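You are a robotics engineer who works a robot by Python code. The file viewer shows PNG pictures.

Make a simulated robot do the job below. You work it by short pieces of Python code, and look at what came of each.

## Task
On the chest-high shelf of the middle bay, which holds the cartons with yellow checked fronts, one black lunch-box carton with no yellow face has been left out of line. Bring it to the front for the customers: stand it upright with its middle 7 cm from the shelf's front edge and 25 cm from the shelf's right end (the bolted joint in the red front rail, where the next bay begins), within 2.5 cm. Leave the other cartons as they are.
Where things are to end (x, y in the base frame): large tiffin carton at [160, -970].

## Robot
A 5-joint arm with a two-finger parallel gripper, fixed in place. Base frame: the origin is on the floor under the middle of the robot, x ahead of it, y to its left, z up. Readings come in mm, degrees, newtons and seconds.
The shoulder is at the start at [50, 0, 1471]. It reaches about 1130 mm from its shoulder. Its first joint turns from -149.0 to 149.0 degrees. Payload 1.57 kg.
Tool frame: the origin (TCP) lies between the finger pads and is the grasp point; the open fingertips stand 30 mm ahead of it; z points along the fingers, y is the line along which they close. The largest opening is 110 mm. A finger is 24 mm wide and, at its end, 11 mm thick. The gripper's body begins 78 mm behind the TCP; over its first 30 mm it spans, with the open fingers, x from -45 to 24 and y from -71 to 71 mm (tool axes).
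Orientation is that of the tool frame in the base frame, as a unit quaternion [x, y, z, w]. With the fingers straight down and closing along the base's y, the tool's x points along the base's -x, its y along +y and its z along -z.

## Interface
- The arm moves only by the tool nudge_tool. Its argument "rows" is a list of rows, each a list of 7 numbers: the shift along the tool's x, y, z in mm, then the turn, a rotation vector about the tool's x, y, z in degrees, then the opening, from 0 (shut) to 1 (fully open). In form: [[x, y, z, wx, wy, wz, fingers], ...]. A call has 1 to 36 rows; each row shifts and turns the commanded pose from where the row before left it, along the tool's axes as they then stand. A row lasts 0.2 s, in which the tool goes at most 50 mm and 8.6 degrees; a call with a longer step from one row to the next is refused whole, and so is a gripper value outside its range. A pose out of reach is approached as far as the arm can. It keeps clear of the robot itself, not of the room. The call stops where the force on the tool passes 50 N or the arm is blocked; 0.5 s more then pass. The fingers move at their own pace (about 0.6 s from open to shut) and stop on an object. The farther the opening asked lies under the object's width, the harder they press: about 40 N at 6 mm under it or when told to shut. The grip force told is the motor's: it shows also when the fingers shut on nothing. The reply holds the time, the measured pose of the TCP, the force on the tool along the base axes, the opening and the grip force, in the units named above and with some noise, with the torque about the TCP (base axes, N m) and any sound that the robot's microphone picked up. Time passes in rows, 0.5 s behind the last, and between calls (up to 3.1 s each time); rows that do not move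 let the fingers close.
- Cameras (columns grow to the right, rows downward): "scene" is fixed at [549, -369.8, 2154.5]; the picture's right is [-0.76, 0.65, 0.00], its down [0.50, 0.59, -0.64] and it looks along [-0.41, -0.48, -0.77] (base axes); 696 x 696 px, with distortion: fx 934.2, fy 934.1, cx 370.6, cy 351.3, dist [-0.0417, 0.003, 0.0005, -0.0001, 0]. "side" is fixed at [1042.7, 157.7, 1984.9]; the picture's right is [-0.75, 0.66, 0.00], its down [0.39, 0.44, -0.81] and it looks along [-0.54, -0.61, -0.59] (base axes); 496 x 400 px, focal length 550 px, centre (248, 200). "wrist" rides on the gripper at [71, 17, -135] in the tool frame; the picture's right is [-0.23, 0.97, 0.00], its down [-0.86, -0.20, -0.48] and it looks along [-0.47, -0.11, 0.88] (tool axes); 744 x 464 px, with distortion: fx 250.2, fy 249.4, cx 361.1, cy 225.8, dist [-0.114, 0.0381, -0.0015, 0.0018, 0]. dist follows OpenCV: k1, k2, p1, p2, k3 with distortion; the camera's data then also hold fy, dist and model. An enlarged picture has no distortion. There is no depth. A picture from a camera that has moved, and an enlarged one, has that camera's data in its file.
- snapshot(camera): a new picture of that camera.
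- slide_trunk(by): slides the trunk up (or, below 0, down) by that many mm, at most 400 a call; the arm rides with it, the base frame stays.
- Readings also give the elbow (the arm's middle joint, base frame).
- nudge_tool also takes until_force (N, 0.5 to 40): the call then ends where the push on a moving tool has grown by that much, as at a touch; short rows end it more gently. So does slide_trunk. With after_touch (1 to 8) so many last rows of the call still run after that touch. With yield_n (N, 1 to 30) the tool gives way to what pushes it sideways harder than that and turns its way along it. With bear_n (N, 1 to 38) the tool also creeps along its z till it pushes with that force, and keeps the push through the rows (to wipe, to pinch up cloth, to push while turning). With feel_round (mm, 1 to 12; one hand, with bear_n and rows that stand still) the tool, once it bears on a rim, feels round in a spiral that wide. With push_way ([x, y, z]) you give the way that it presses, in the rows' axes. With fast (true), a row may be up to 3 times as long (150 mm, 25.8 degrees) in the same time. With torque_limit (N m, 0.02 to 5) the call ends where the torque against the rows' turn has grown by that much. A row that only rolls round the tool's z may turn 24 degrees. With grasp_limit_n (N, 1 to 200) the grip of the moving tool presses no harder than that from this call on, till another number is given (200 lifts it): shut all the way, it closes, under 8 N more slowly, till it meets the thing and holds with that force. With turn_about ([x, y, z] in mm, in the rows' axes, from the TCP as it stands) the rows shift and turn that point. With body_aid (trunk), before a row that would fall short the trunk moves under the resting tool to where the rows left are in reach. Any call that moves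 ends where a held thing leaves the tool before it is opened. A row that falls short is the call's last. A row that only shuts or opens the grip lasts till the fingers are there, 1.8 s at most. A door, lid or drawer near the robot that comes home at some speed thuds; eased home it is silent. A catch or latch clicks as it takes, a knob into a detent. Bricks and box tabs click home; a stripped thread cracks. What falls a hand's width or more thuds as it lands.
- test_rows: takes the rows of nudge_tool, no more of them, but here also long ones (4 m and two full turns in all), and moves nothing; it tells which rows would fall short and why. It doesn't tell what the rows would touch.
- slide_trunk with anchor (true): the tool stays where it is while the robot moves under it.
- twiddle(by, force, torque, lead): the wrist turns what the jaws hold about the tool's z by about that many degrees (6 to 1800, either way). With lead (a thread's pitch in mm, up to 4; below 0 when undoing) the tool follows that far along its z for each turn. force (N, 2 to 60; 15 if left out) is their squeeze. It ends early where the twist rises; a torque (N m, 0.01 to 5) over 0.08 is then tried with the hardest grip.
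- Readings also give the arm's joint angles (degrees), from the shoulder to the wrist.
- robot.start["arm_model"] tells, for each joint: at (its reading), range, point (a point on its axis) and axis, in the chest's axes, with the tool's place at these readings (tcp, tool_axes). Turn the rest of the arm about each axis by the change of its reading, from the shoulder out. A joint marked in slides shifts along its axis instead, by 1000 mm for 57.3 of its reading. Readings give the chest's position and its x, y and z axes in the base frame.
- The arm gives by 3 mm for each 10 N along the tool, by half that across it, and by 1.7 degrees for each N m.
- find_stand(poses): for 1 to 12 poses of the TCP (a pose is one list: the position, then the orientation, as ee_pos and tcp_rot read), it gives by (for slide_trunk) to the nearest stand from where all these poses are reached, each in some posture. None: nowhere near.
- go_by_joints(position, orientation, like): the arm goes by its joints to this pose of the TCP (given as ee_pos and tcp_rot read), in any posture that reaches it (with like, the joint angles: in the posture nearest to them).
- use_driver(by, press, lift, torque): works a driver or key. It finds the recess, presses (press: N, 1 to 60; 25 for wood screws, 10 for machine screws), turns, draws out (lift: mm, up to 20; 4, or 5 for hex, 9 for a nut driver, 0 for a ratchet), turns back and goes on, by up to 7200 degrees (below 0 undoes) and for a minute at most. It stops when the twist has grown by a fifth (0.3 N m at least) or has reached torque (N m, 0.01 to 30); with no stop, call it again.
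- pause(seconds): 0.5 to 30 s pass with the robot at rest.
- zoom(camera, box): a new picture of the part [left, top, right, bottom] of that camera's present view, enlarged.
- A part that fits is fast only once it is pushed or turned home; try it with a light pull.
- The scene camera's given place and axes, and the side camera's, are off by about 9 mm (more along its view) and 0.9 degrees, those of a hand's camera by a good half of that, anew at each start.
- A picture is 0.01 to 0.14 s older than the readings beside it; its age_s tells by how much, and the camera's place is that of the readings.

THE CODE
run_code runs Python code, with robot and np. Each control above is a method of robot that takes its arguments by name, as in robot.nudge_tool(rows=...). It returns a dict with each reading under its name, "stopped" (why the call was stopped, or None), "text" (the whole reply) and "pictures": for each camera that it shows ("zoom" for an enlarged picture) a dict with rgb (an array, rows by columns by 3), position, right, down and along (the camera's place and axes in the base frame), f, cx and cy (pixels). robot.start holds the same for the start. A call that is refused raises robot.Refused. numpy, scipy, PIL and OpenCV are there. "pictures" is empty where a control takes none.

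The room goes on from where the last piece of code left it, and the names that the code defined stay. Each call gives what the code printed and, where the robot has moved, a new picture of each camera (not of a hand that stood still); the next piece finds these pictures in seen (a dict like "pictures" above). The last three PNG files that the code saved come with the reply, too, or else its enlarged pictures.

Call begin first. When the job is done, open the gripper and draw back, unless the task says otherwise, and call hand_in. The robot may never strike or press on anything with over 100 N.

Request:
begin()

```text
The code runs in /workdir/runs/start0.
time: 0.0
ee_pos: [737.4, -350.5, 1233.4]
tcp_rot: [0.0, 1.0, 0.0, 0.001]
contact_force: [-0.4, -0.2, -0.4]
ft_torque: [-0.01, 0.04, 0.0]
gripper_width: 110.2
grip_force: 0.1
joint angles: [27.0, 0.0, 0.0, 14.4, 0.0, -90.0, -27.0]
elbow: [649.4, -305.4, 1471.7]
trunk travel left (down, up): [-966.0, 4.0]
chest position: [0.3, -0.5, 1470.5]
chest axes: [[1.0, 0.0, -0.0001], [0.0, 1.0, 0.0], [0.0001, 0.0, 1.0]]
at 0 s; pictures: scene, wrist, side
```

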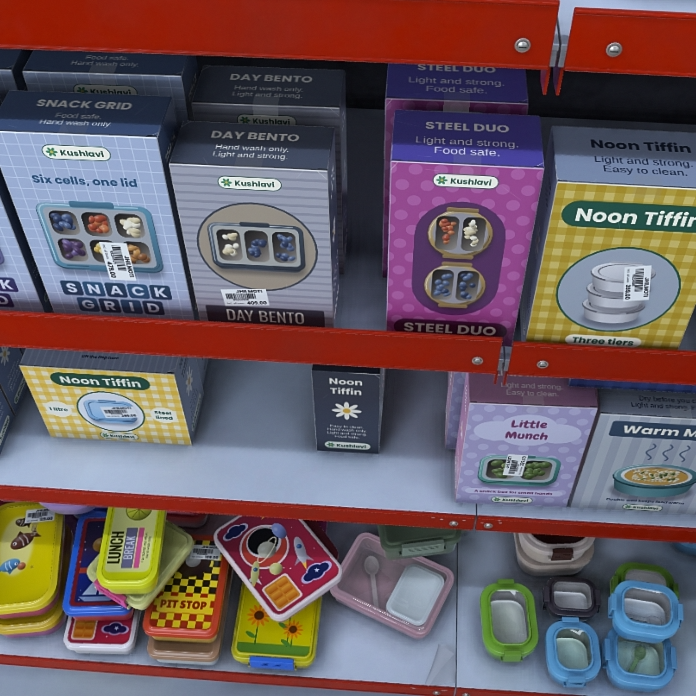

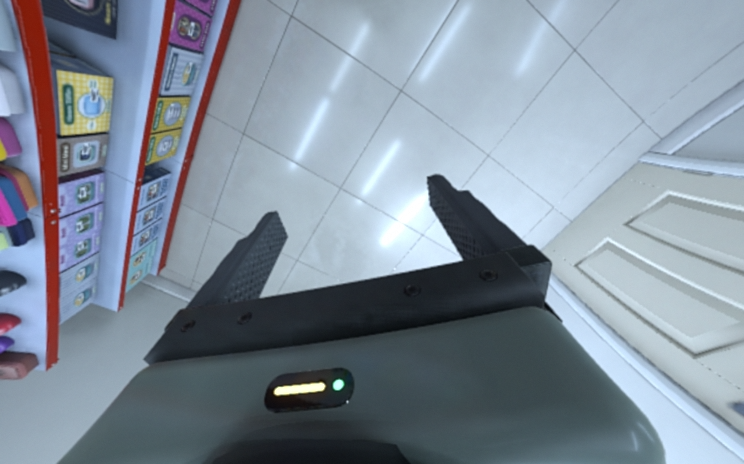

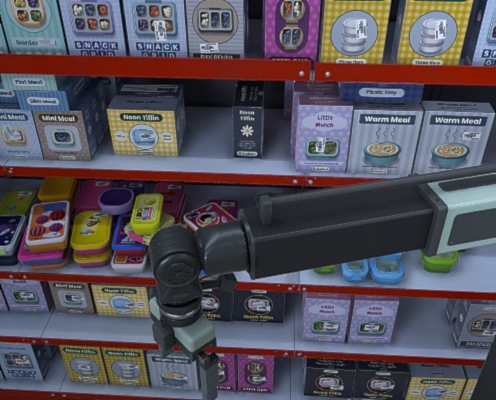

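```python
import pprint
s=robot.start
for k,v in s.items():
    if k!='pictures': print(k, v)
for k,p in s['pictures'].items():
    print(k,{a:b for a,b in p.items() if a!='rgb'})
z1=robot.zoom(camera='scene',box=[230,320,520,560])
z2=robot.zoom(camera='side',box=[170,50,370,210])
print({a:b for a,b in z1['pictures']['zoom'].items() if a!='rgb'})
print({a:b for a,b in z2['pictures']['zoom'].items() if a!='rgb'})
```

```text
stopped None
text time: 0.0
ee_pos: [737.4, -350.5, 1233.4]
tcp_rot: [0.0, 1.0, 0.0, 0.001]
contact_force: [-0.4, -0.2, -0.4]
ft_torque: [-0.01, 0.04, 0.0]
gripper_width: 110.2
grip_force: 0.1
joint angles: [27.0, 0.0, 0.0, 14.4, 0.0, -90.0, -27.0]
elbow: [649.4, -305.4, 1471.7]
trunk travel left (down, up): [-966.0, 4.0]
chest position: [0.3, -0.5, 1470.5]
chest axes: [[1.0, 0.0, -0.0001], [0.0, 1.0, 0.0], [0.0001, 0.0, 1.0]]
time 0.0
ee_pos [737.4, -350.5, 1233.4]
tcp_rot [0.0, 1.0, 0.0, 0.001]
contact_force [-0.4, -0.2, -0.4]
ft_torque [-0.01, 0.04, 0.0]
gripper_width 110.2
grip_force 0.1
joint angles [27.0, 0.0, 0.0, 14.4, 0.0, -90.0, -27.0]
elbow [649.4, -305.4, 1471.7]
trunk travel left (down, up) [-966.0, 4.0]
chest position [0.3, -0.5, 1470.5]
chest axes [[1.0, 0.0, -0.0001], [0.0, 1.0, 0.0], [0.0001, 0.0, 1.0]]
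arm_model {'at': [27.02, 0.01, 0.0, 14.39, -0.01, -90.0, -27.02], 'range': [[-147.0, 147.0], [0.0, 0.0], [0.0, 0.0], [0.0, 22.0], [-164.0, 164.0], [-115.0, 115.0], [-172.0, 172.0]], 'point': [[49.9, 0.0, -109.8], [49.9, 0.0, 0.2], [406.2, -181.7, 0.2], [647.7, -304.9, 0.2], [647.7, -304.9, 0.2], [736.8, -350.3, 0.2], [736.8, -350.3, -64.8]], 'axis': [[0.0001, 0.0, -1.0], [0.0, 0.0, 0.0], [0.0, 0.0, 0.0], [0.8909, -0.4543, 0.0001], [0.8909, -0.4543, 0.0001], [-0.4543, -0.8909, 0.0001], [0.0, -0.0001, -1.0]], 'slides': [False, False, False, True, False, False, False], 'tcp': [736.8, -350.3, -237.8], 'tool_axes': [[-1.0, 0.0, 0.0], [0.0, 1.0, -0.0001], [0.0, -0.0001, -1.0]]}
scene {'position': array([ 549. , -369.8, 2154.5]), 'right': array([-0.7603,  0.6495,  0.    ]), 'down': array([ 0.5011,  0.5866, -0.6362]), 'along': array([-0.4132, -0.4837, -0.7716]), 'f': 934.2, 'cx': 370.6, 'cy': 351.3, 'fy': 934.1, 'dist': array([-0.0417,  0.003 ,  0.0005, -0.0001,  0.    ]), 'model': 'radial', 'age_s': 0.063}
wrist {'position': array([ 665.1, -334. , 1367.7]), 'right': array([ 2.275e-01,  9.737e-01, -4.000e-04]), 'down': array([ 0.8555, -0.1997,  0.4778]), 'along': array([ 0.4652, -0.1091, -0.8784]), 'f': 250.2, 'cx': 361.1, 'cy': 225.8, 'fy': 249.4, 'dist': array([-0.114 ,  0.0381, -0.0015,  0.0018,  0.    ]), 'model': 'radial', 'age_s': 0.041}
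side {'position': array([1042.7,  157.7, 1984.9]), 'right': array([-0.7488,  0.6628,  0.    ]), 'down': array([ 0.3881,  0.4385, -0.8106]), 'along': array([-0.5372, -0.607 , -0.5856]), 'f': 549.5, 'cx': 248.0, 'cy': 200.0, 'age_s': 0.035}
{'position': array([ 549. , -369.8, 2154.5]), 'right': array([-0.7603,  0.6495,  0.    ]), 'down': array([ 0.5011,  0.5866, -0.6362]), 'along': array([-0.4132, -0.4837, -0.7716]), 'f': 2235.5, 'cx': 337.4, 'cy': 134.9, 'age_s': 0.063}
{'position': array([1042.7,  157.7, 1984.9]), 'right': array([-0.7488,  0.6628,  0.    ]), 'down': array([ 0.3881,  0.4385, -0.8106]), 'along': array([-0.5372, -0.607 , -0.5856]), 'f': 1362.7, 'cx': 193.4, 'cy': 373.6, 'age_s': 0.035}
at 0 s; pictures: 002_zoom.png, 003_zoom.png
```

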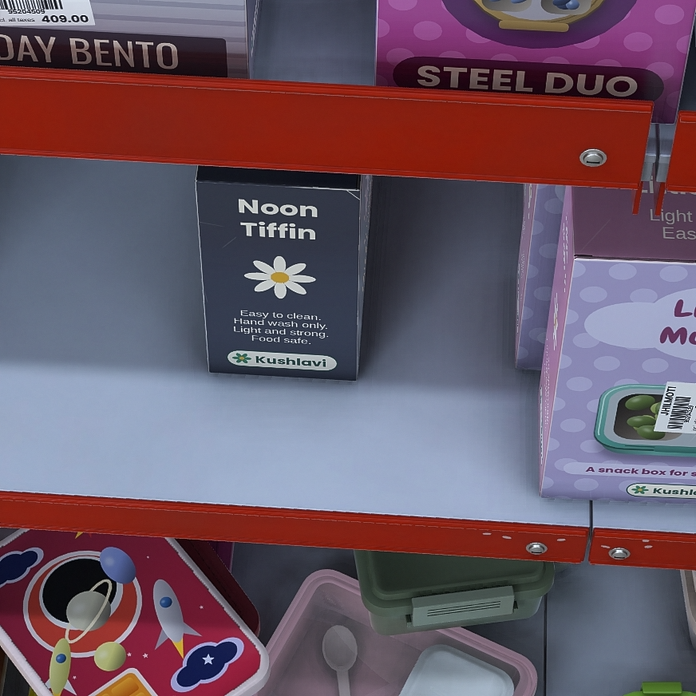

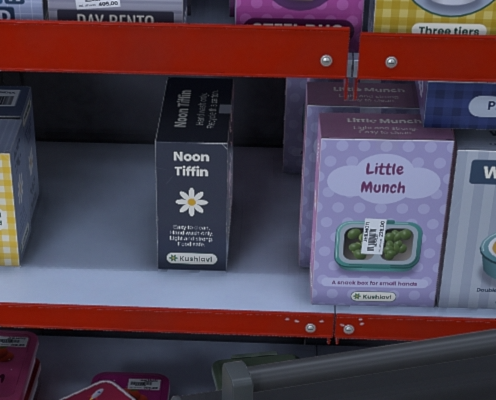

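```python
import cv2
from scipy.spatial.transform import Rotation as Rot
from PIL import Image, ImageDraw
np.set_printoptions(precision=1,suppress=True)
def ray(p,uv):
    fx=p['f'];fy=p.get('fy',fx)
    if 'dist' in p:
        K=np.array([[fx,0,p['cx']],[0,fy,p['cy']],[0,0,1]])
        n=cv2.undistortPointsIter(np.array([[uv]],float),K,np.array(p['dist']),None,None,(3,100,1e-9))[0,0]
    else: n=[(uv[0]-p['cx'])/fx,(uv[1]-p['cy'])/fy]
    d=np.array(p['along'])+n[0]*np.array(p['right'])+n[1]*np.array(p['down'])
    return np.array(p['position'],float),d/np.linalg.norm(d)
def proj(p,X):
    X=np.array(X,float)-p['position']
    c=np.array([X@p['right'],X@p['down'],X@p['along']])
    x,y=c[0]/c[2],c[1]/c[2]
    if 'dist' in p:
        k1,k2,p1,p2,k3=p['dist'];r2=x*x+y*y
        s=1+k1*r2+k2*r2*r2+k3*r2**3
        x,y=x*s+2*p1*x*y+p2*(r2+2*x*x),y*s+p1*(r2+2*y*y)+2*p2*x*y
    return np.array([p['f']*x+p['cx'],p.get('fy',p['f'])*y+p['cy']])
def tri(*obs):
    A=np.zeros((3,3));b=np.zeros(3);R=[]
    for p,uv in obs:
        o,d=ray(p,uv);M=np.eye(3)-np.outer(d,d);A+=M;b+=M@o;R.append((o,M))
    X=np.linalg.solve(A,b)
    return X,[round(float(np.linalg.norm(M@(X-o))),1) for o,M in R]
def onz(p,uv,z):
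    o,d=ray(p,uv);return o+d*(z-o[2])/d[2]
A=z1['pictures']['zoom'];B=z2['pictures']['zoom']
for n,a,b in [('joint',(590,503),(334,315)),('boltL',(537,548),(310,328)),('boltR',(619,553),(348,329)),('BL',(209,373),(158,269)),('BR',(357,380),(227,270)),('TL',(197,180),(155,142)),('TR',(360,190),(228,143)),('upbolt',(593,158),(326,61)),('LM BL',(540,496),(311,303)),('LM TL',(574,258),(319,139))]:
    print(n,tri((A,a),(B,b)))
S=robot.start['pictures']['scene'];D=robot.start['pictures']['side']
print('yellow BR',tri((S,(191,445)),(D,(178,157))))
print('yellow BL',tri((S,(50,437)),(D,(114,155))))
```

```text
joint (array([  43.3, -738.3, 1106. ]), [10.0, 10.0])
boltL (array([  84.2, -737. , 1106.8]), [9.7, 9.7])
boltR (array([  53. , -706.8, 1106.3]), [10.0, 10.0])
BL (array([ 157.7, -920.6, 1133.3]), [9.6, 9.6])
BR (array([  98.6, -864.5, 1133.1]), [10.6, 10.6])
TL (array([ 155.5, -922.9, 1298.4]), [8.5, 8.5])
TR (array([  98.4, -865.4, 1299.3]), [9.8, 9.8])
upbolt (array([  82.2, -738.4, 1431.4]), [9.2, 9.2])
LM BL (array([  71.4, -749.9, 1129.3]), [10.0, 10.0])
LM TL (array([  69.3, -752.7, 1335.2]), [8.6, 8.6])
yellow BR (array([  278.4, -1033.7,  1134.3]), [9.4, 9.4])
yellow BL (array([  415.6, -1163.8,  1137.7]), [7.5, 7.5])
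at 0 s; pictures: none, as the robot has not moved
```

```python
print('top back', onz(B,(170,78),1298), onz(B,(233,78),1298), onz(B,(155,142),1298), onz(B,(228,143),1298))
for uv in [(0,486),(200,499),(400,510),(476,515),(690,526)]: print(onz(S,uv,1130))
for uv in [(0,166),(150,171),(305,177),(490,183)]: print(onz(D,uv,1130))
U=np.array([0.72,-0.69,0]);U/=np.linalg.norm(U)
N=np.array([U[1],-U[0],0]);Z=np.array([0,0,1.])
J=np.array([43,-738,0.])
def W(u,n,z): return J+u*U+n*N+z*Z
def SH(X): X=np.array(X)-J; return np.array([X@U,X@N,X[2]])
def ori(yaw=0,pitch=0):
    # yaw>0: tool points toward +U (left as seen); pitch>0: down
    a=np.radians(yaw);b=np.radians(pitch)
    h=np.cos(a)*N+np.sin(a)*U
    z=np.cos(b)*h-np.sin(b)*Z; x=np.sin(b)*h+np.cos(b)*Z
    return Rot.from_matrix(np.c_[x,np.cross(z,x),z])
print(N,ori().as_quat())
for P in [W(170,-220,1470),W(170,-220,1260),W(170,100,1215),W(250,10,1220)]:
    print(P,robot.find_stand(poses=[list(P)+list(ori().as_quat())])['text'])
```

```text
top back [   22.6 -1038.4  1298. ] [ -35.4 -987.  1298. ] [ 149.9 -916.3 1298. ] [  90.1 -860.  1298. ]
[  505.5 -1150.2  1130. ]
[ 320.4 -968.3 1130. ]
[ 139.2 -793.1 1130. ]
[  72.1 -726.3 1130. ]
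[-118.3 -542.1 1130. ]
[  686.2 -1332.4  1130. ]
[  374.7 -1020.9  1130. ]
[  64.7 -704.8 1130. ]
[-297.9 -343.6 1130. ]
[-0.7 -0.7  0. ] [-0.3  0.7 -0.3 -0.7]
[ 318.  -696.8 1470. ] by: 0.0
[ 318.  -696.8 1260. ] by: None
[  96.5 -927.8 1215. ] by: None
[ 216.6 -918.2 1220. ] by: None
at 0 s; pictures: scene, wrist, side
```

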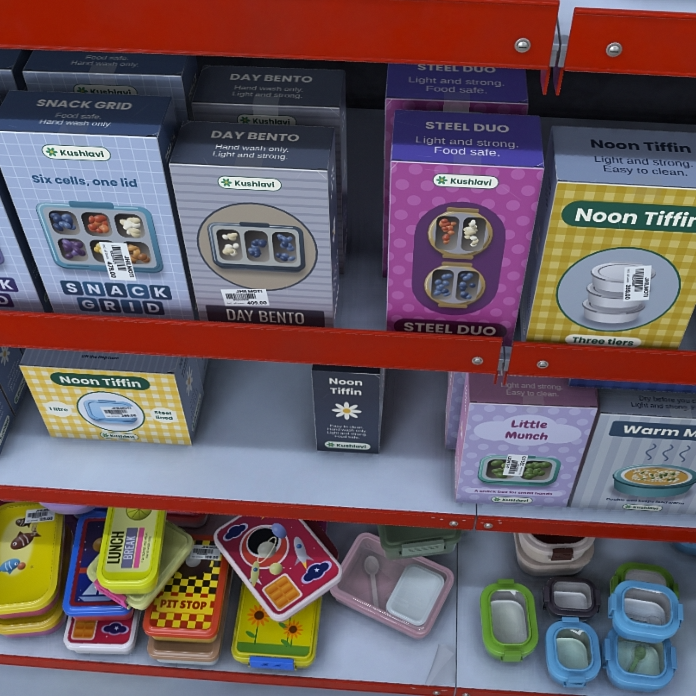

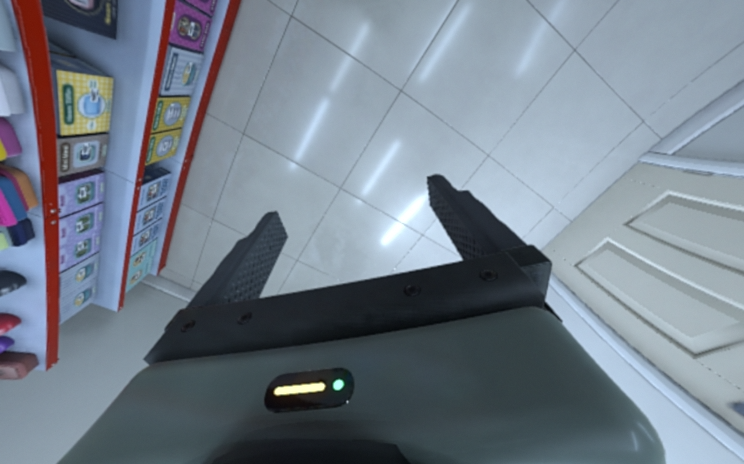

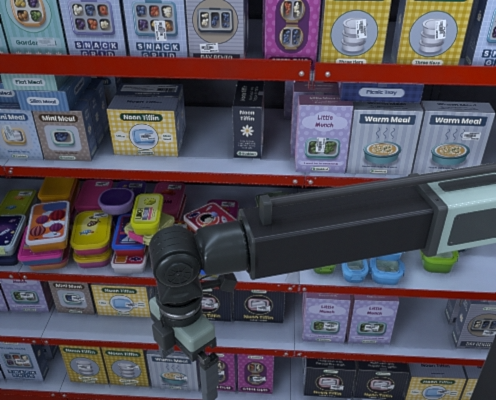

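```python
U=np.array([1,-1,0.])/np.sqrt(2);N=np.array([U[1],-U[0],0]);J=np.array([60,-720,0.])
P=W(200,-380,1470.5);print(P, P-238*N)
r=robot.go_by_joints(position=list(P),orientation=list(ori().as_quat()),like=[36,0,0,10,-90,-98,-90])
print(r['text'])
```

```text
[ 470.1 -592.7 1470.5] [ 638.4 -424.4 1470.5]
time: 2.4
ee_pos: [470.7, -593.4, 1470.6]
tcp_rot: [-0.271, 0.654, -0.271, -0.652]
contact_force: [0.2, -0.2, -1.2]
ft_torque: [0.02, -0.01, 0.01]
gripper_width: 110.2
grip_force: 0.0
joint angles: [35.8, 0.0, 0.0, 11.7, -89.8, -99.1, -89.9]
elbow: [554.4, -366.1, 1469.6]
trunk travel left (down, up): [-966.0, 4.0]
chest position: [0.3, -0.5, 1470.3]
chest axes: [[1.0, 0.0, 0.0], [0.0, 1.0, 0.0], [0.0, 0.0, 1.0]]
at 2 s; pictures: scene, wrist, side
```

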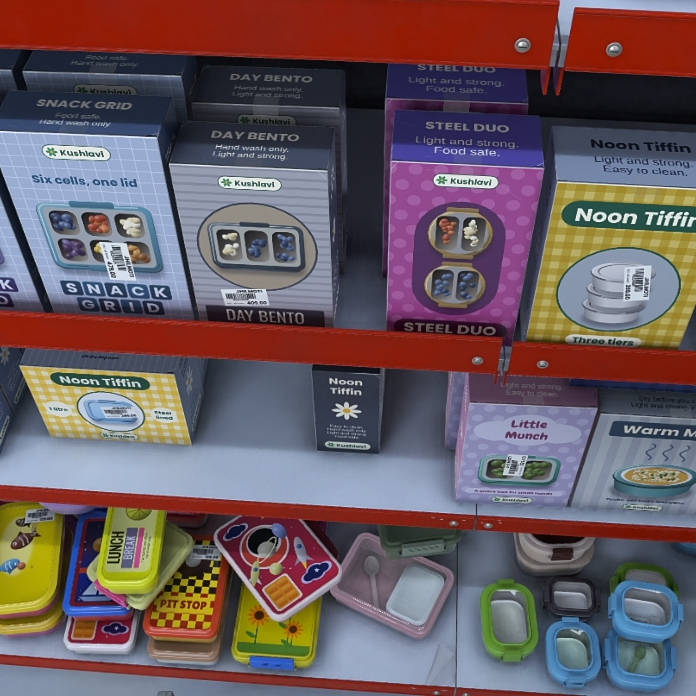

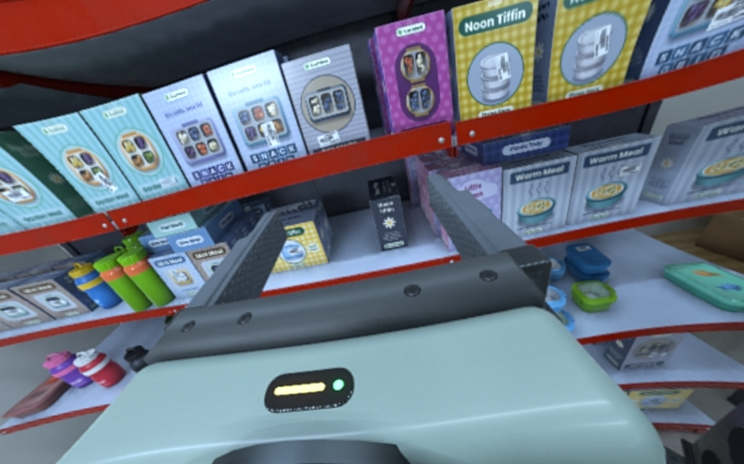

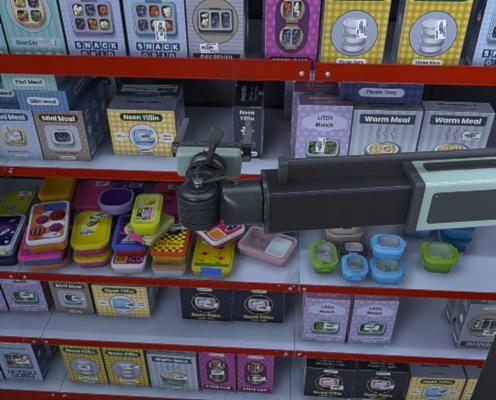

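```python
views={'v0':seen['wrist']}
last=r
def pose(r=None):
    r=r or last
    return np.array(r['ee_pos']),Rot.from_quat(r['tcp_rot'])
def rows_to(P,R,g,step=25,astep=4,frm=None):
    p0,R0=frm or pose()
    P=np.array(P,float);rv=(R0.inv()*R).as_rotvec()
    n=int(max(1,np.ceil(np.linalg.norm(P-p0)/step),np.ceil(np.degrees(np.linalg.norm(rv))/astep)))
    rows=[]
    for i in range(n):
        Ri=R0*Rot.from_rotvec(rv*i/n)
        rows.append([float(x) for x in list(Ri.inv().apply((P-p0)/n))+list(np.degrees(rv/n))+[g]])
    return rows
def rep(r):
    global last
    last=r
    p,R=pose(r);z=R.apply([0,0,1]);y=R.apply([0,1,0])
    print('stop',r['stopped'],'| unz',SH(p),'yaw %.1f pitch %.1f roll %.1f'%(np.degrees(np.arctan2(z@U,z@N)),-np.degrees(np.arcsin(z[2])),np.degrees(np.arcsin(y[2]))),'F(unz)',np.array([np.dot(r['contact_force'],a) for a in (U,N,Z)]),'T',r['ft_torque'],'w',r['gripper_width'],r['grip_force'],'q',r['joint angles'])
    for l in r['text'].split('\n'):
        if any(w in l.lower() for w in('sound','heard','short','thud','microph')): print('  ',l)
def go(P,R,g,step=25,astep=4,**k):
    r=robot.nudge_tool(rows=rows_to(P,R,g,step,astep),**k);rep(r);return r
rep(robot.slide_trunk(by=-220))
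go(W(200,-170,1250),ori(),1)
views['v1']=robot.snapshot(camera='wrist')['pictures']['wrist']
```

```text
stop None | unz [ 200.  -379.9 1252.1] yaw -0.1 pitch 0.1 roll -0.0 F(unz) [-0.6 -0.3  0.5] T [0.0, 0.01, 0.01] w 110.2 0.2 q [35.8, 0.0, 0.0, 11.8, -89.9, -99.1, -89.9]
stop None | unz [ 199.8 -169.7 1250.6] yaw 0.0 pitch 0.5 roll -0.1 F(unz) [ 0.2 -0.2  0.5] T [0.03, 0.02, 0.0] w 110.2 0.1 q [52.4, 0.0, 0.0, 11.5, -89.6, -82.5, -90.0]
at 8 s; pictures: scene, wrist, side
```

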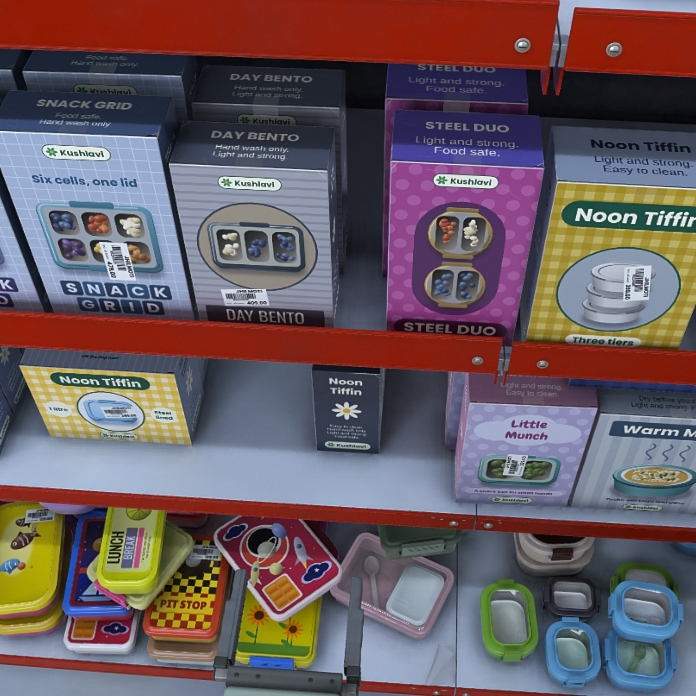

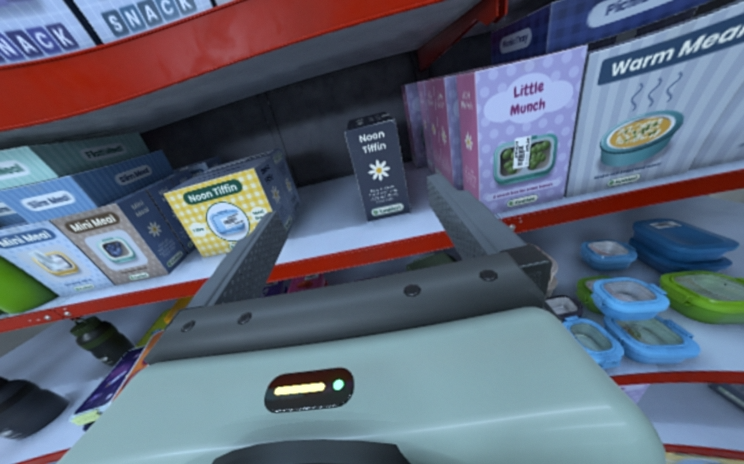

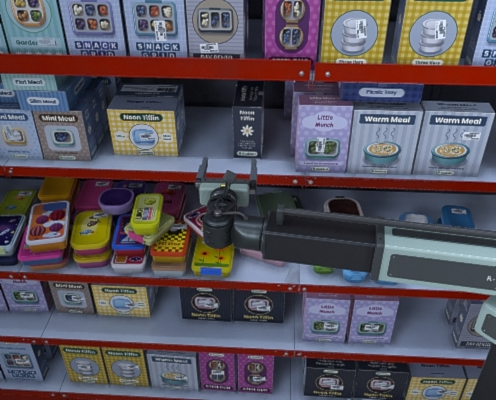

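```python
def zoom(cam,box,name=None):
    p=robot.zoom(camera=cam,box=box)['pictures']['zoom']
    if name: views[name]=p
    return p
zoom('wrist',[320,90,550,270],'a1')
go(W(360,-90,1250),ori(-15),1)
zoom('wrist',[280,60,560,280],'a2')
```

```text
stop None | unz [ 301.9 -120.4 1250.4] yaw -9.4 pitch -0.1 roll -0.1 F(unz) [ 0.6  0.2 -0.4] T [-0.02, -0.01, 0.0] w 110.2 0.1 q [54.7, 0.0, 0.0, 20.0, -90.1, -89.8, -89.9]
   out of reach, approached as far as the arm can: row 6 (row 6: the arm is stretched; short by 23.0 mm and 2.0 degrees)
at 9 s; pictures: scene, wrist, side, 015_zoom.png, 017_zoom.png
```

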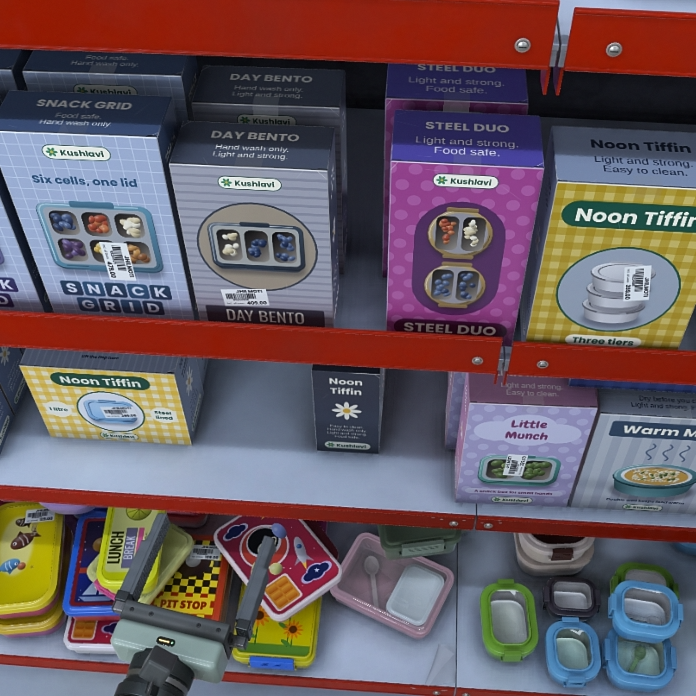

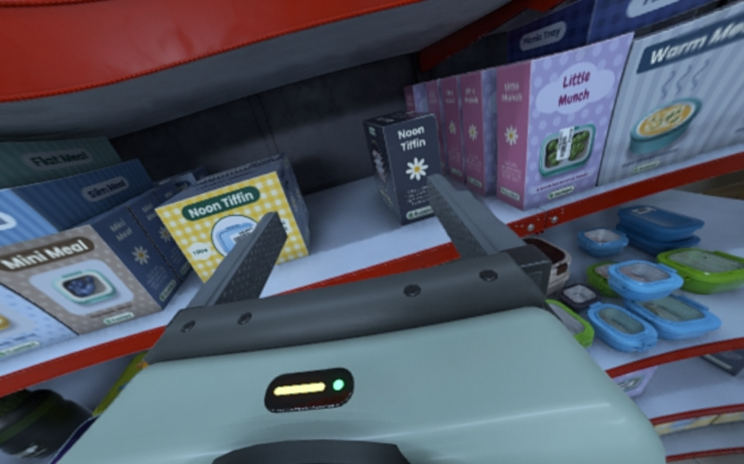

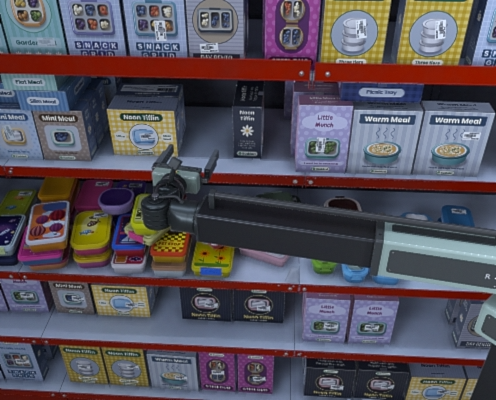

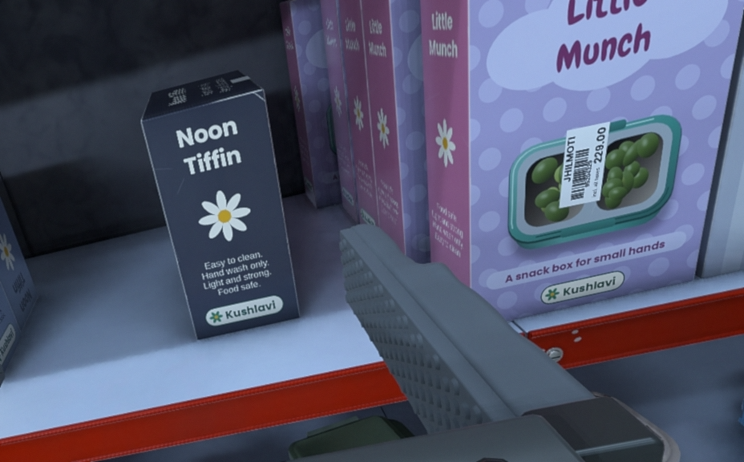

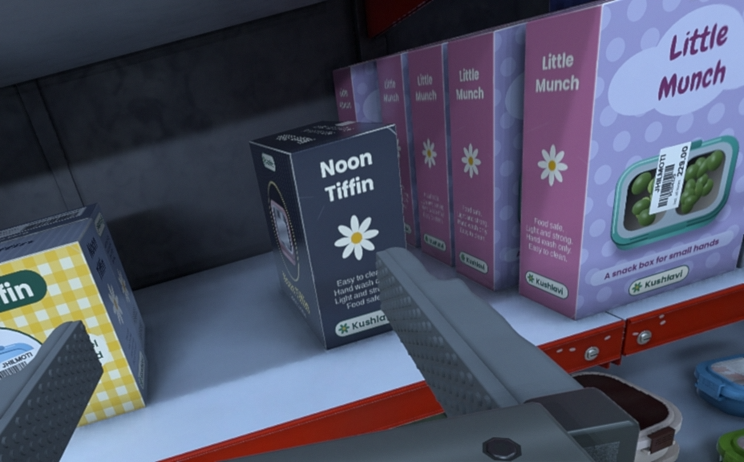

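```python
zoom('scene',[80,480,340,696],'s2')
tip2=pose()
go(W(40,-110,1250),ori(15),1)
zoom('wrist',[230,60,560,290],'a3')
tip3=pose()
zoom('scene',[280,460,520,696],'s3')
```

```text
stop None | unz [  41.9 -109.2 1251.7] yaw 14.6 pitch -0.2 roll 0.2 F(unz) [-0.8  0.2  0. ] T [0.04, -0.01, 0.01] w 110.2 0.0 q [63.0, 0.0, 0.0, 0.2, -90.3, -57.3, -90.2]
   out of reach, approached as far as the arm can: row 11 (row 11: joint 2 at its end (1 is at the shoulder); short by 4.0 mm and 0.0 degrees)
at 12 s; pictures: scene, wrist, side, 019_zoom.png, 021_zoom.png, 022_zoom.png
```

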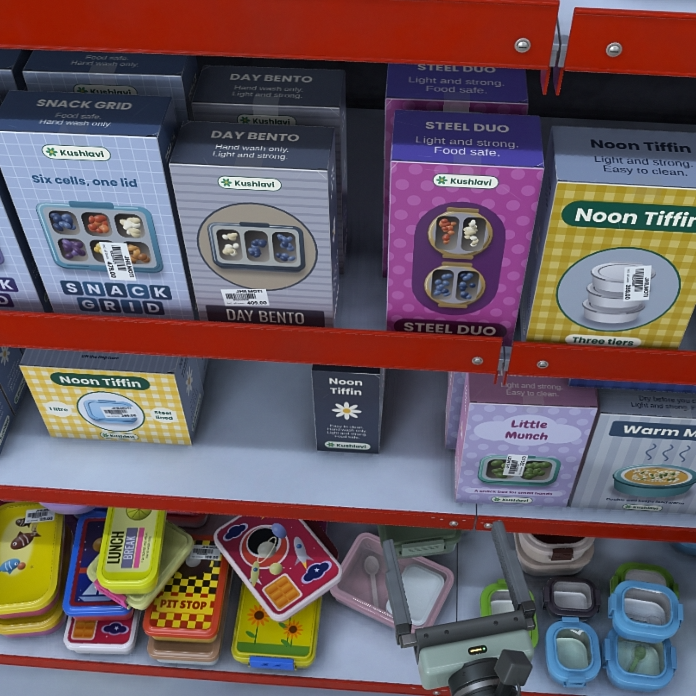

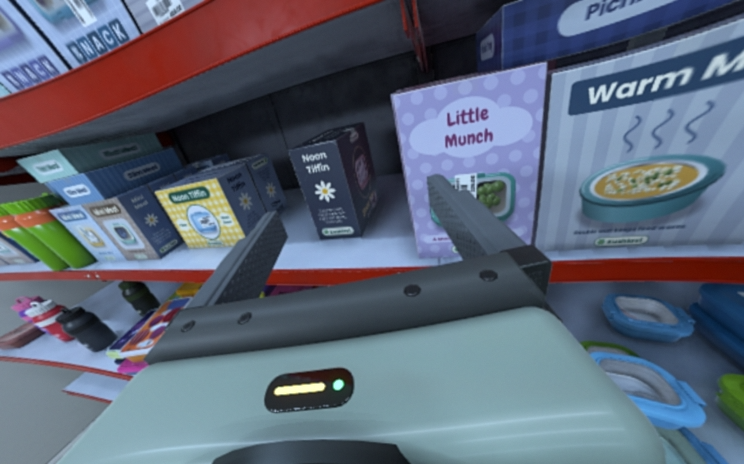

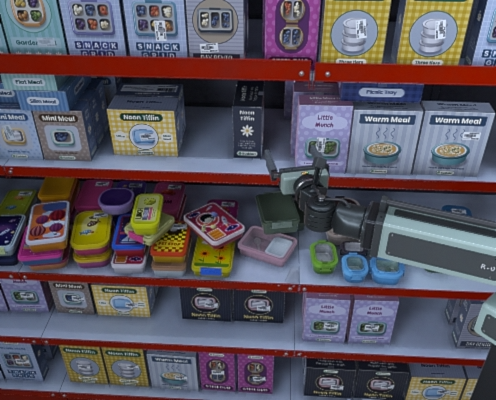

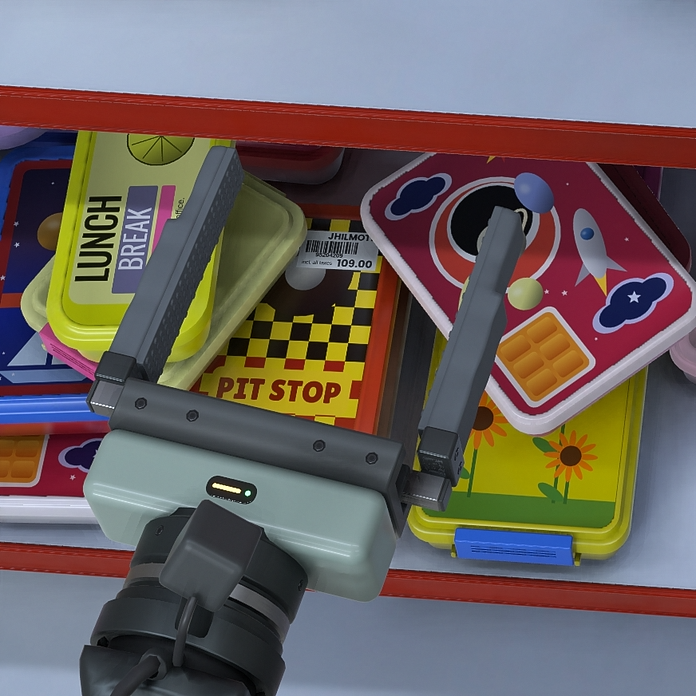

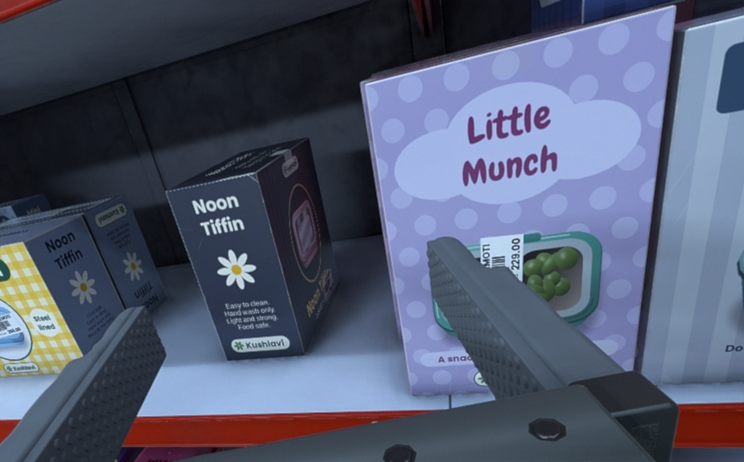

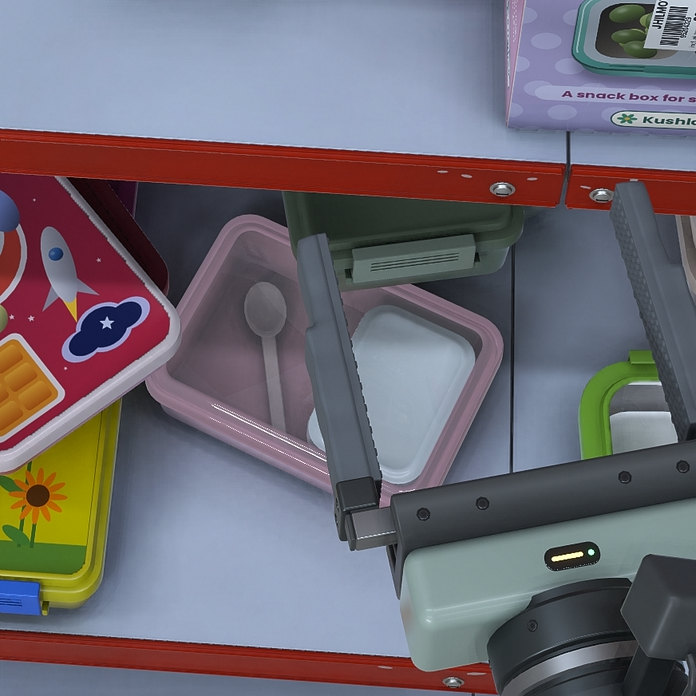

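```python
from scipy.optimize import least_squares
views['A']=A;views['B']=B;views['S']=S;views['D']=D
grp={'A':'s','S':'s','s2':'s','s3':'s','B':'d','D':'d'}
obs={
'TL':{'a1':(141,121),'a2':(290,153),'a3':(166,191),'A':(197,180),'B':(155,142)},
'TR':{'a1':(263,89),'a2':(395,125),'a3':(257,172),'A':(360,190),'B':(228,143)},
'BL':{'a1':(196,339),'a2':(327,349),'a3':(227,360),'A':(209,373),'B':(158,269)},
'BR':{'a1':(299,317),'a3':(304,354),'A':(357,380),'B':(227,270)},
'bTL':{'a1':(152,93),'a2':(250,141)},
'bTR':{'a1':(239,70),'a3':(309,138)},
'daisy':{'a1':(224,216),'a2':(356,237),'a3':(236,270),'A':(280,277),'B':(192,202)},
'boltL':{'a1':(554,354),'a2':(591,353),'A':(537,548),'B':(310,328),'s3':(502,189)},
'boltR':{'a2':(644,338),'A':(619,553),'B':(348,329),'s3':(601,195)},
'joint':{'a2':(626,320),'a3':(450,408),'A':(590,527),'B':(334,315),'s3':(568,165)},
'LMBL':{'a2':(575,320),'a3':(412,394),'A':(540,496),'B':(311,303),'s3':(506,127)},
'LMTL':{'a3':(365,84),'A':(574,258),'B':(319,139)},
'YBR':{'a2':(145,406),'S':(191,445),'D':(178,157)},
}
def corr(p,c):
    M=np.c_[p['right'],p['down'],p['along']];q=dict(p)
    M2=M@Rot.from_rotvec(np.radians(c[3:6])).as_matrix()
    q['position']=np.array(p['position'])+M@c[:3];q['right'],q['down'],q['along']=M2.T
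    return q
fixed=[('s2',(222,147),tip2[0]+tip2[1].apply([7,-60.5,30])),('s2',(509,208),tip2[0]+tip2[1].apply([7,60.5,30])),
       ('s3',(313,235),tip3[0]+tip3[1].apply([7,-60.5,30])),('s3',(629,183),tip3[0]+tip3[1].apply([7,60.5,30]))]
def BA():
    names=list(obs)
    X0=np.array([tri(*[(views[v],uv) for v,uv in obs[n].items()])[0] for n in names])
    def f(x):
        C={'s':x[:6],'d':x[6:12],'w':x[12:18]};X=x[18:].reshape(-1,3);res=[]
        V={v:corr(views[v],C[grp.get(v,'w')]) for v in views}
        for n,Xi in zip(names,X):
            for v,uv in obs[n].items(): res+=list((proj(V[v],Xi)-uv)/1.5)
        for v,uv,Xi in fixed: res+=list((proj(V[v],Xi)-uv)/6)
        res+=list(x[:6]/[6,6,10,.6,.6,.6])+list(x[6:12]/[6,6,10,.6,.6,.6])+list(x[12:18]/[3,3,5,.35,.35,.35])
        return np.array(res)
    s=least_squares(f,np.r_[np.zeros(18),X0.ravel()],loss='soft_l1')
    x=s.x;C={'s':x[:6],'d':x[6:12],'w':x[12:18]}
    print('rms',np.sqrt(np.mean(s.fun**2)),{k:np.round(v,2).tolist() for k,v in C.items()})
    return C,dict(zip(names,x[18:].reshape(-1,3)))
C,X=BA()
for n in X: print(n,X[n],SH(X[n]))
def cv(v): return corr(views[v],C[grp.get(v,'w')])
zs=np.mean([X[n][2] for n in('BL','BR','LMBL','YBR')]);print(zs)
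for v,uv in [('s2',(0,86)),('s2',(696,126)),('s3',(0,129)),('s3',(568,165)),('a1',(0,438)),('a1',(380,361)),('a1',(744,289)),('a3',(0,418)),('a3',(744,402))]: print(v,onz(cv(v),uv,zs),SH(onz(cv(v),uv,zs)))
```

```text
rms 4.169307963957351 {'s': [-0.14, -3.09, 2.05, 0.76, 0.53, -0.06], 'd': [0.26, 0.19, 1.18, -0.14, -0.33, -0.22], 'w': [5.53, 0.28, -0.91, 0.05, 0.09, 0.17]}
TL [ 125.3 -960.4 1268.5] [ 216.2  123.8 1268.5]
TR [  65.6 -901.5 1268.5] [ 132.3  124.3 1268.5]
BL [ 126.2 -959.  1096.6] [ 215.8  122.2 1096.6]
BR [  65.5 -900.8 1096.6] [ 131.8  123.9 1096.6]
bTL [   -0.6 -1086.3  1268. ] [ 216.2  301.8 1268. ]
bTR [  -61.6 -1029.1  1267.6] [ 132.6  304.5 1267.6]
daisy [  96.3 -930.3 1191.1] [ 174.3  123.  1191.1]
boltL [  53.9 -763.8 1076.5] [  26.6   35.3 1076.5]
boltR [  21.1 -733.  1074.5] [ -18.3   36.7 1074.5]
joint [  32.1 -746.6 1095.8] [  -0.9   38.6 1095.8]
LMBL [  39.7 -778.4 1096.8] [  26.9   55.7 1096.8]
LMTL [  40.7 -778.5 1312.8] [  27.7   55.  1312.8]
YBR [  250.8 -1077.7  1096.3] [ 387.8  118.  1096.3]
1096.5671779727413
s2 [  405.1 -1113.9  1096.6] [ 522.6   34.6 1096.6]
s2 [ 157.4 -872.1 1096.6] [ 176.4   38.7 1096.6]
s3 [ 214.6 -926.4 1096.6] [ 255.3   36.6 1096.6]
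s3 [  32.4 -746.1 1096.6] [  -1.1   37.9 1096.6]
a1 [  290.8 -1001.2  1096.6] [ 362.1   35.7 1096.6]
a1 [  99.3 -812.5 1096.6] [  93.2   37.6 1096.6]
a1 [ -59.7 -652.9 1096.6] [-132.1   37.2 1096.6]
a3 [  344.6 -1056.2  1096.6] [ 439.    36.6 1096.6]
a3 [ -88.2 -627.2 1096.6] [-170.4   39.1 1096.6]
at 12 s; pictures: none, as the robot has not moved
```

```python
for n in obs:
    print(n,{v:np.round(proj(cv(v),X[n])-uv,1).tolist() for v,uv in obs[n].items()})
for v,uv,Xi in fixed: print(v,proj(cv(v),Xi)-uv)
print(SH([160,-970,0]))
```

```text
TL {'a1': [0.5, -0.3], 'a2': [-0.1, 0.6], 'a3': [-0.1, -0.4], 'A': [-0.5, 0.0], 'B': [0.5, 0.1]}
TR {'a1': [0.4, 0.7], 'a2': [0.1, -0.8], 'a3': [-1.1, 0.3], 'A': [0.5, -0.7], 'B': [-0.6, 1.1]}
BL {'a1': [1.1, 0.0], 'a2': [-0.3, 0.6], 'a3': [-0.7, -0.4], 'A': [0.0, -0.1], 'B': [-0.0, -0.2]}
BR {'a1': [0.6, -0.5], 'a3': [0.6, -0.1], 'A': [-0.4, 0.0], 'B': [-1.2, 0.5]}
bTL {'a1': [0.0, 0.0], 'a2': [-0.0, -0.0]}
bTR {'a1': [0.2, 0.7], 'a3': [-0.2, -0.9]}
daisy {'a1': [0.3, -0.1], 'a2': [0.2, 0.6], 'a3': [0.1, -0.9], 'A': [-0.2, 0.0], 'B': [-0.7, 0.2]}
boltL {'a1': [-70.1, 14.1], 'a2': [1.9, -1.0], 'A': [-0.2, -0.1], 'B': [0.3, -0.8], 's3': [0.6, -0.2]}
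boltR {'a2': [-0.3, -0.5], 'A': [-0.3, 0.1], 'B': [0.0, 0.3], 's3': [0.3, 0.1]}
joint {'a2': [-1.1, -0.9], 'a3': [0.3, 1.0], 'A': [0.6, 1.1], 'B': [0.5, -2.0], 's3': [-0.5, -0.1]}
LMBL {'a2': [0.0, -0.5], 'a3': [-0.1, 0.3], 'A': [-0.2, 0.3], 'B': [-0.1, 0.5], 's3': [0.2, -0.4]}
LMTL {'a3': [0.4, -0.1], 'A': [-0.8, 0.1], 'B': [1.1, -0.2]}
YBR {'a2': [-0.4, 0.2], 'S': [0.7, 0.1], 'D': [0.1, -0.4]}
s2 [ 5.9 -1.9]
s2 [-1.3  0. ]
s3 [2.4 0.8]
s3 [0.6 1.6]
[247.5 106.1   0. ]
at 12 s; pictures: none, as the robot has not moved
```

```python
obs['boltR']['a1']=obs['boltL'].pop('a1')
C,X=BA()
for n in X: print(n,X[n],SH(X[n]))
zs=np.mean([X[n][2] for n in('BL','BR','LMBL','YBR')]);print(zs)
print('yellow BL',SH(onz(cv('S'),(50,437),zs)),'yellow back',SH(onz(cv('a2'),(146,335),zs)))
print('upper rail bottom',SH(tri((cv('A'),(640,188)),(cv('B'),(347,78)))[0]))
def tool_pt(v,uv,tp,h):
    Xp=onz(cv(v),uv,tp[0][2]+h);return tp[1].inv().apply(Xp-tp[0])
for nm,uv,h in [('green L front',(112,432),20),('green L back',(84,500),10),('green R back',(378,598),-20),('green R',(396,520),15),('cyl L',(128,570),0),('cyl R',(305,585),0),('knuckle L',(80,660),0),('knuckle R',(284,668),0),('rack R',(450,490),0),('rack L',(88,400),0)]:
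    print(nm,tool_pt('s2',uv,tip2,h))
go(W(174,-60,1250),ori(0),1)
rep(robot.slide_trunk(by=-75))
zoom('wrist',[260,20,560,260],'a4')
```

```text
rms 0.4156347621616091 {'s': [-0.04, -2.99, 2.08, 0.76, 0.53, -0.02], 'd': [0.25, 0.19, 1.1, -0.14, -0.33, -0.2], 'w': [5.44, 0.29, -1.05, 0.06, 0.11, 0.18]}
TL [ 125.3 -960.3 1268.6] [ 216.1  123.7 1268.6]
TR [  65.6 -901.3 1268.6] [ 132.2  124.2 1268.6]
BL [ 126.1 -959.  1096.6] [ 215.8  122.2 1096.6]
BR [  65.5 -900.7 1096.7] [ 131.7  123.9 1096.7]
bTL [   -0.7 -1086.2  1268.1] [ 216.   301.9 1268.1]
bTR [  -61.6 -1028.9  1267.7] [ 132.4  304.4 1267.7]
daisy [  96.2 -930.2 1191.2] [ 174.2  123.  1191.2]
boltL [  53.3 -764.5 1074.8] [  26.7   36.2 1074.8]
boltR [  21.7 -732.6 1075.6] [ -18.2   36.  1075.6]
joint [  32.2 -746.5 1095.9] [  -0.9   38.4 1095.9]
LMBL [  39.8 -778.3 1096.9] [  26.9   55.5 1096.9]
LMTL [  40.8 -778.3 1312.9] [  27.6   54.8 1312.9]
YBR [  250.7 -1077.8  1096.3] [ 387.8  118.2 1096.3]
1096.6172211290495
yellow BL [ 585.6  115.4 1096.6] yellow back [ 389.7  273.6 1096.6]
upper rail bottom [   4.8   33.4 1394.2]
green L front [  20.1  -51.8 -102.3]
green L back [  10.2  -54.8 -125.9]
green R back [ -19.6   56.7 -124.8]
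green R [  15.4   61.7 -107.3]
cyl L [   0.2  -31.8 -143.5]
cyl R [   0.4   33.7 -133.2]
knuckle L [   0.3  -35.4 -178.3]
knuckle R [   0.4   37.1 -163.5]
rack R [  0.4  74.  -86. ]
rack L [  0.  -73.5 -85. ]
stop None | unz [ 173.8  -60.5 1249.1] yaw 0.2 pitch 0.4 roll 0.2 F(unz) [-0.3  0.   0.6] T [0.0, 0.01, 0.01] w 110.2 0.0 q [61.4, 0.0, 0.0, 11.4, -89.5, -73.5, -90.3]
stop None | unz [ 174.2  -60.3 1176.9] yaw 0.2 pitch 0.2 roll 0.2 F(unz) [-0.6 -0.3  0.5] T [-0.01, -0.03, 0.02] w 110.2 0.0 q [61.4, 0.0, 0.0, 11.4, -89.7, -73.4, -90.2]
at 15 s; pictures: scene, wrist, side, 026_zoom.png
```

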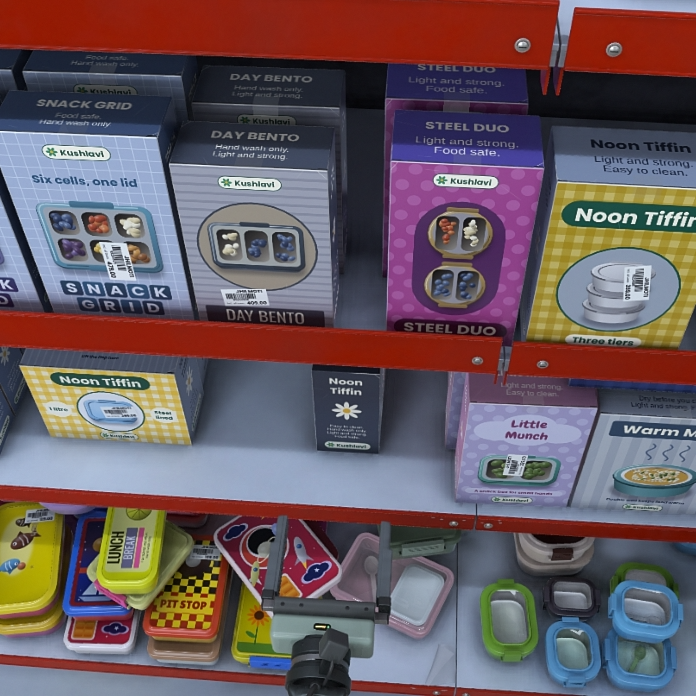

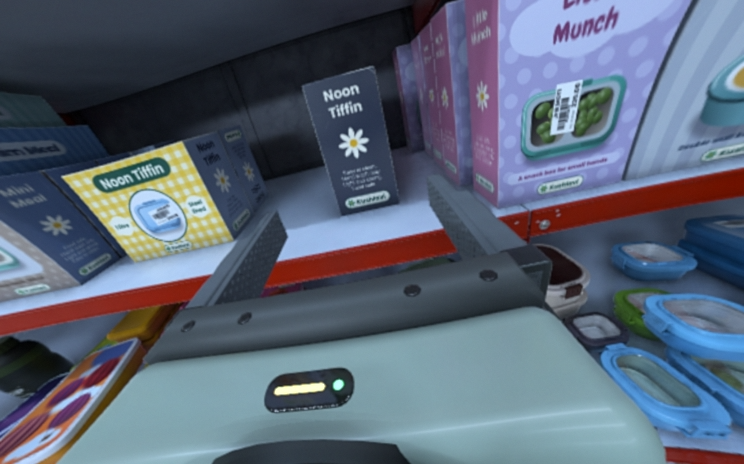

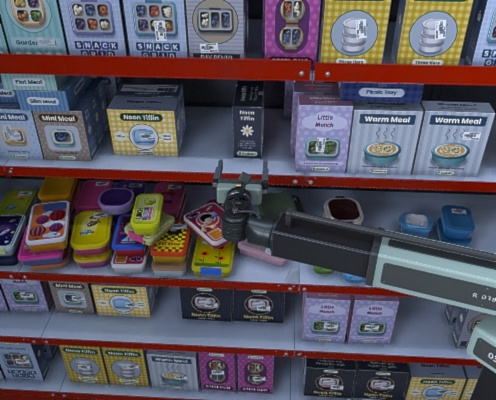

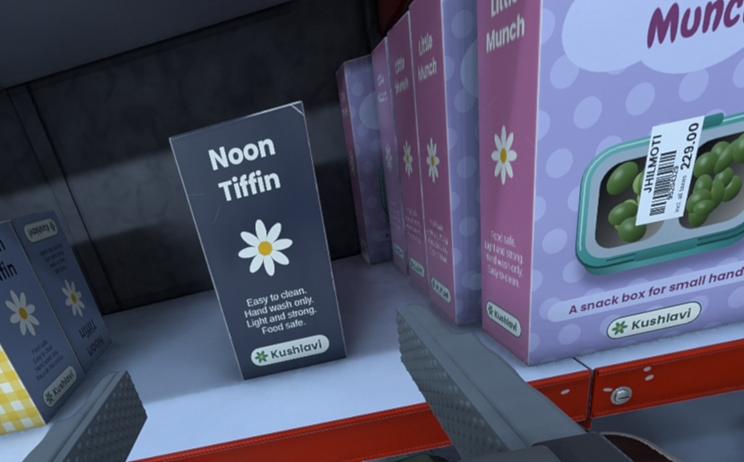

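```python
for n,uv in dict(TL=(169,138),TR=(302,101),BL=(244,379),BR=(347,358),daisy=(264,248),boltR=(621,396),joint=(592,369),LMBL=(529,366)).items():
    print(n,proj(cv('a4'),X[n])-uv); obs[n]['a4']=uv
C,X=BA()
print(SH(X['BL']),SH(X['BR']))
z0=last['ee_pos'][2]
print(robot.test_rows(rows=rows_to(W(174,137,z0),ori(0),1))['text'])
go(W(174,60,z0),ori(0),1,step=20)
go(W(174,137,z0),ori(0),1,step=10,until_force=4)
```

```text
TL [0.  2.3]
TR [-1.3  3. ]
BL [-1.8  2.2]
BR [-1.3  0.5]
daisy [0. 2.]
boltR [-1.5  1.7]
joint [-1.9  3.1]
LMBL [-2.4  1.9]
rms 0.45183514013834836 {'s': [-2.73, -1.07, 1.95, 0.89, 0.7, 0.01], 'd': [-0.05, 0.4, 2.92, -0.08, -0.29, -0.22], 'w': [4.4, 1.36, -0.7, 0.43, 0.33, 0.13]}
[ 214.3  122.4 1098.6] [ 130.5  123.8 1098.6]
every row is in reach
stop None | unz [ 175.2   60.9 1176.4] yaw 0.1 pitch 0.2 roll -0.3 F(unz) [-0.3 -1.   0.6] T [0.04, -0.01, -0.03] w 110.2 0.0 q [70.3, 0.0, 0.0, 13.9, -89.7, -64.7, -89.9]
stop None | unz [ 172.   135.2 1176.2] yaw 0.1 pitch 0.1 roll -0.2 F(unz) [0.3 0.4 0.4] T [0.0, -0.01, -0.01] w 110.2 0.0 q [75.1, 0.0, 0.0, 15.8, -89.8, -59.9, -89.9]
at 21 s; pictures: scene, wrist, side
```

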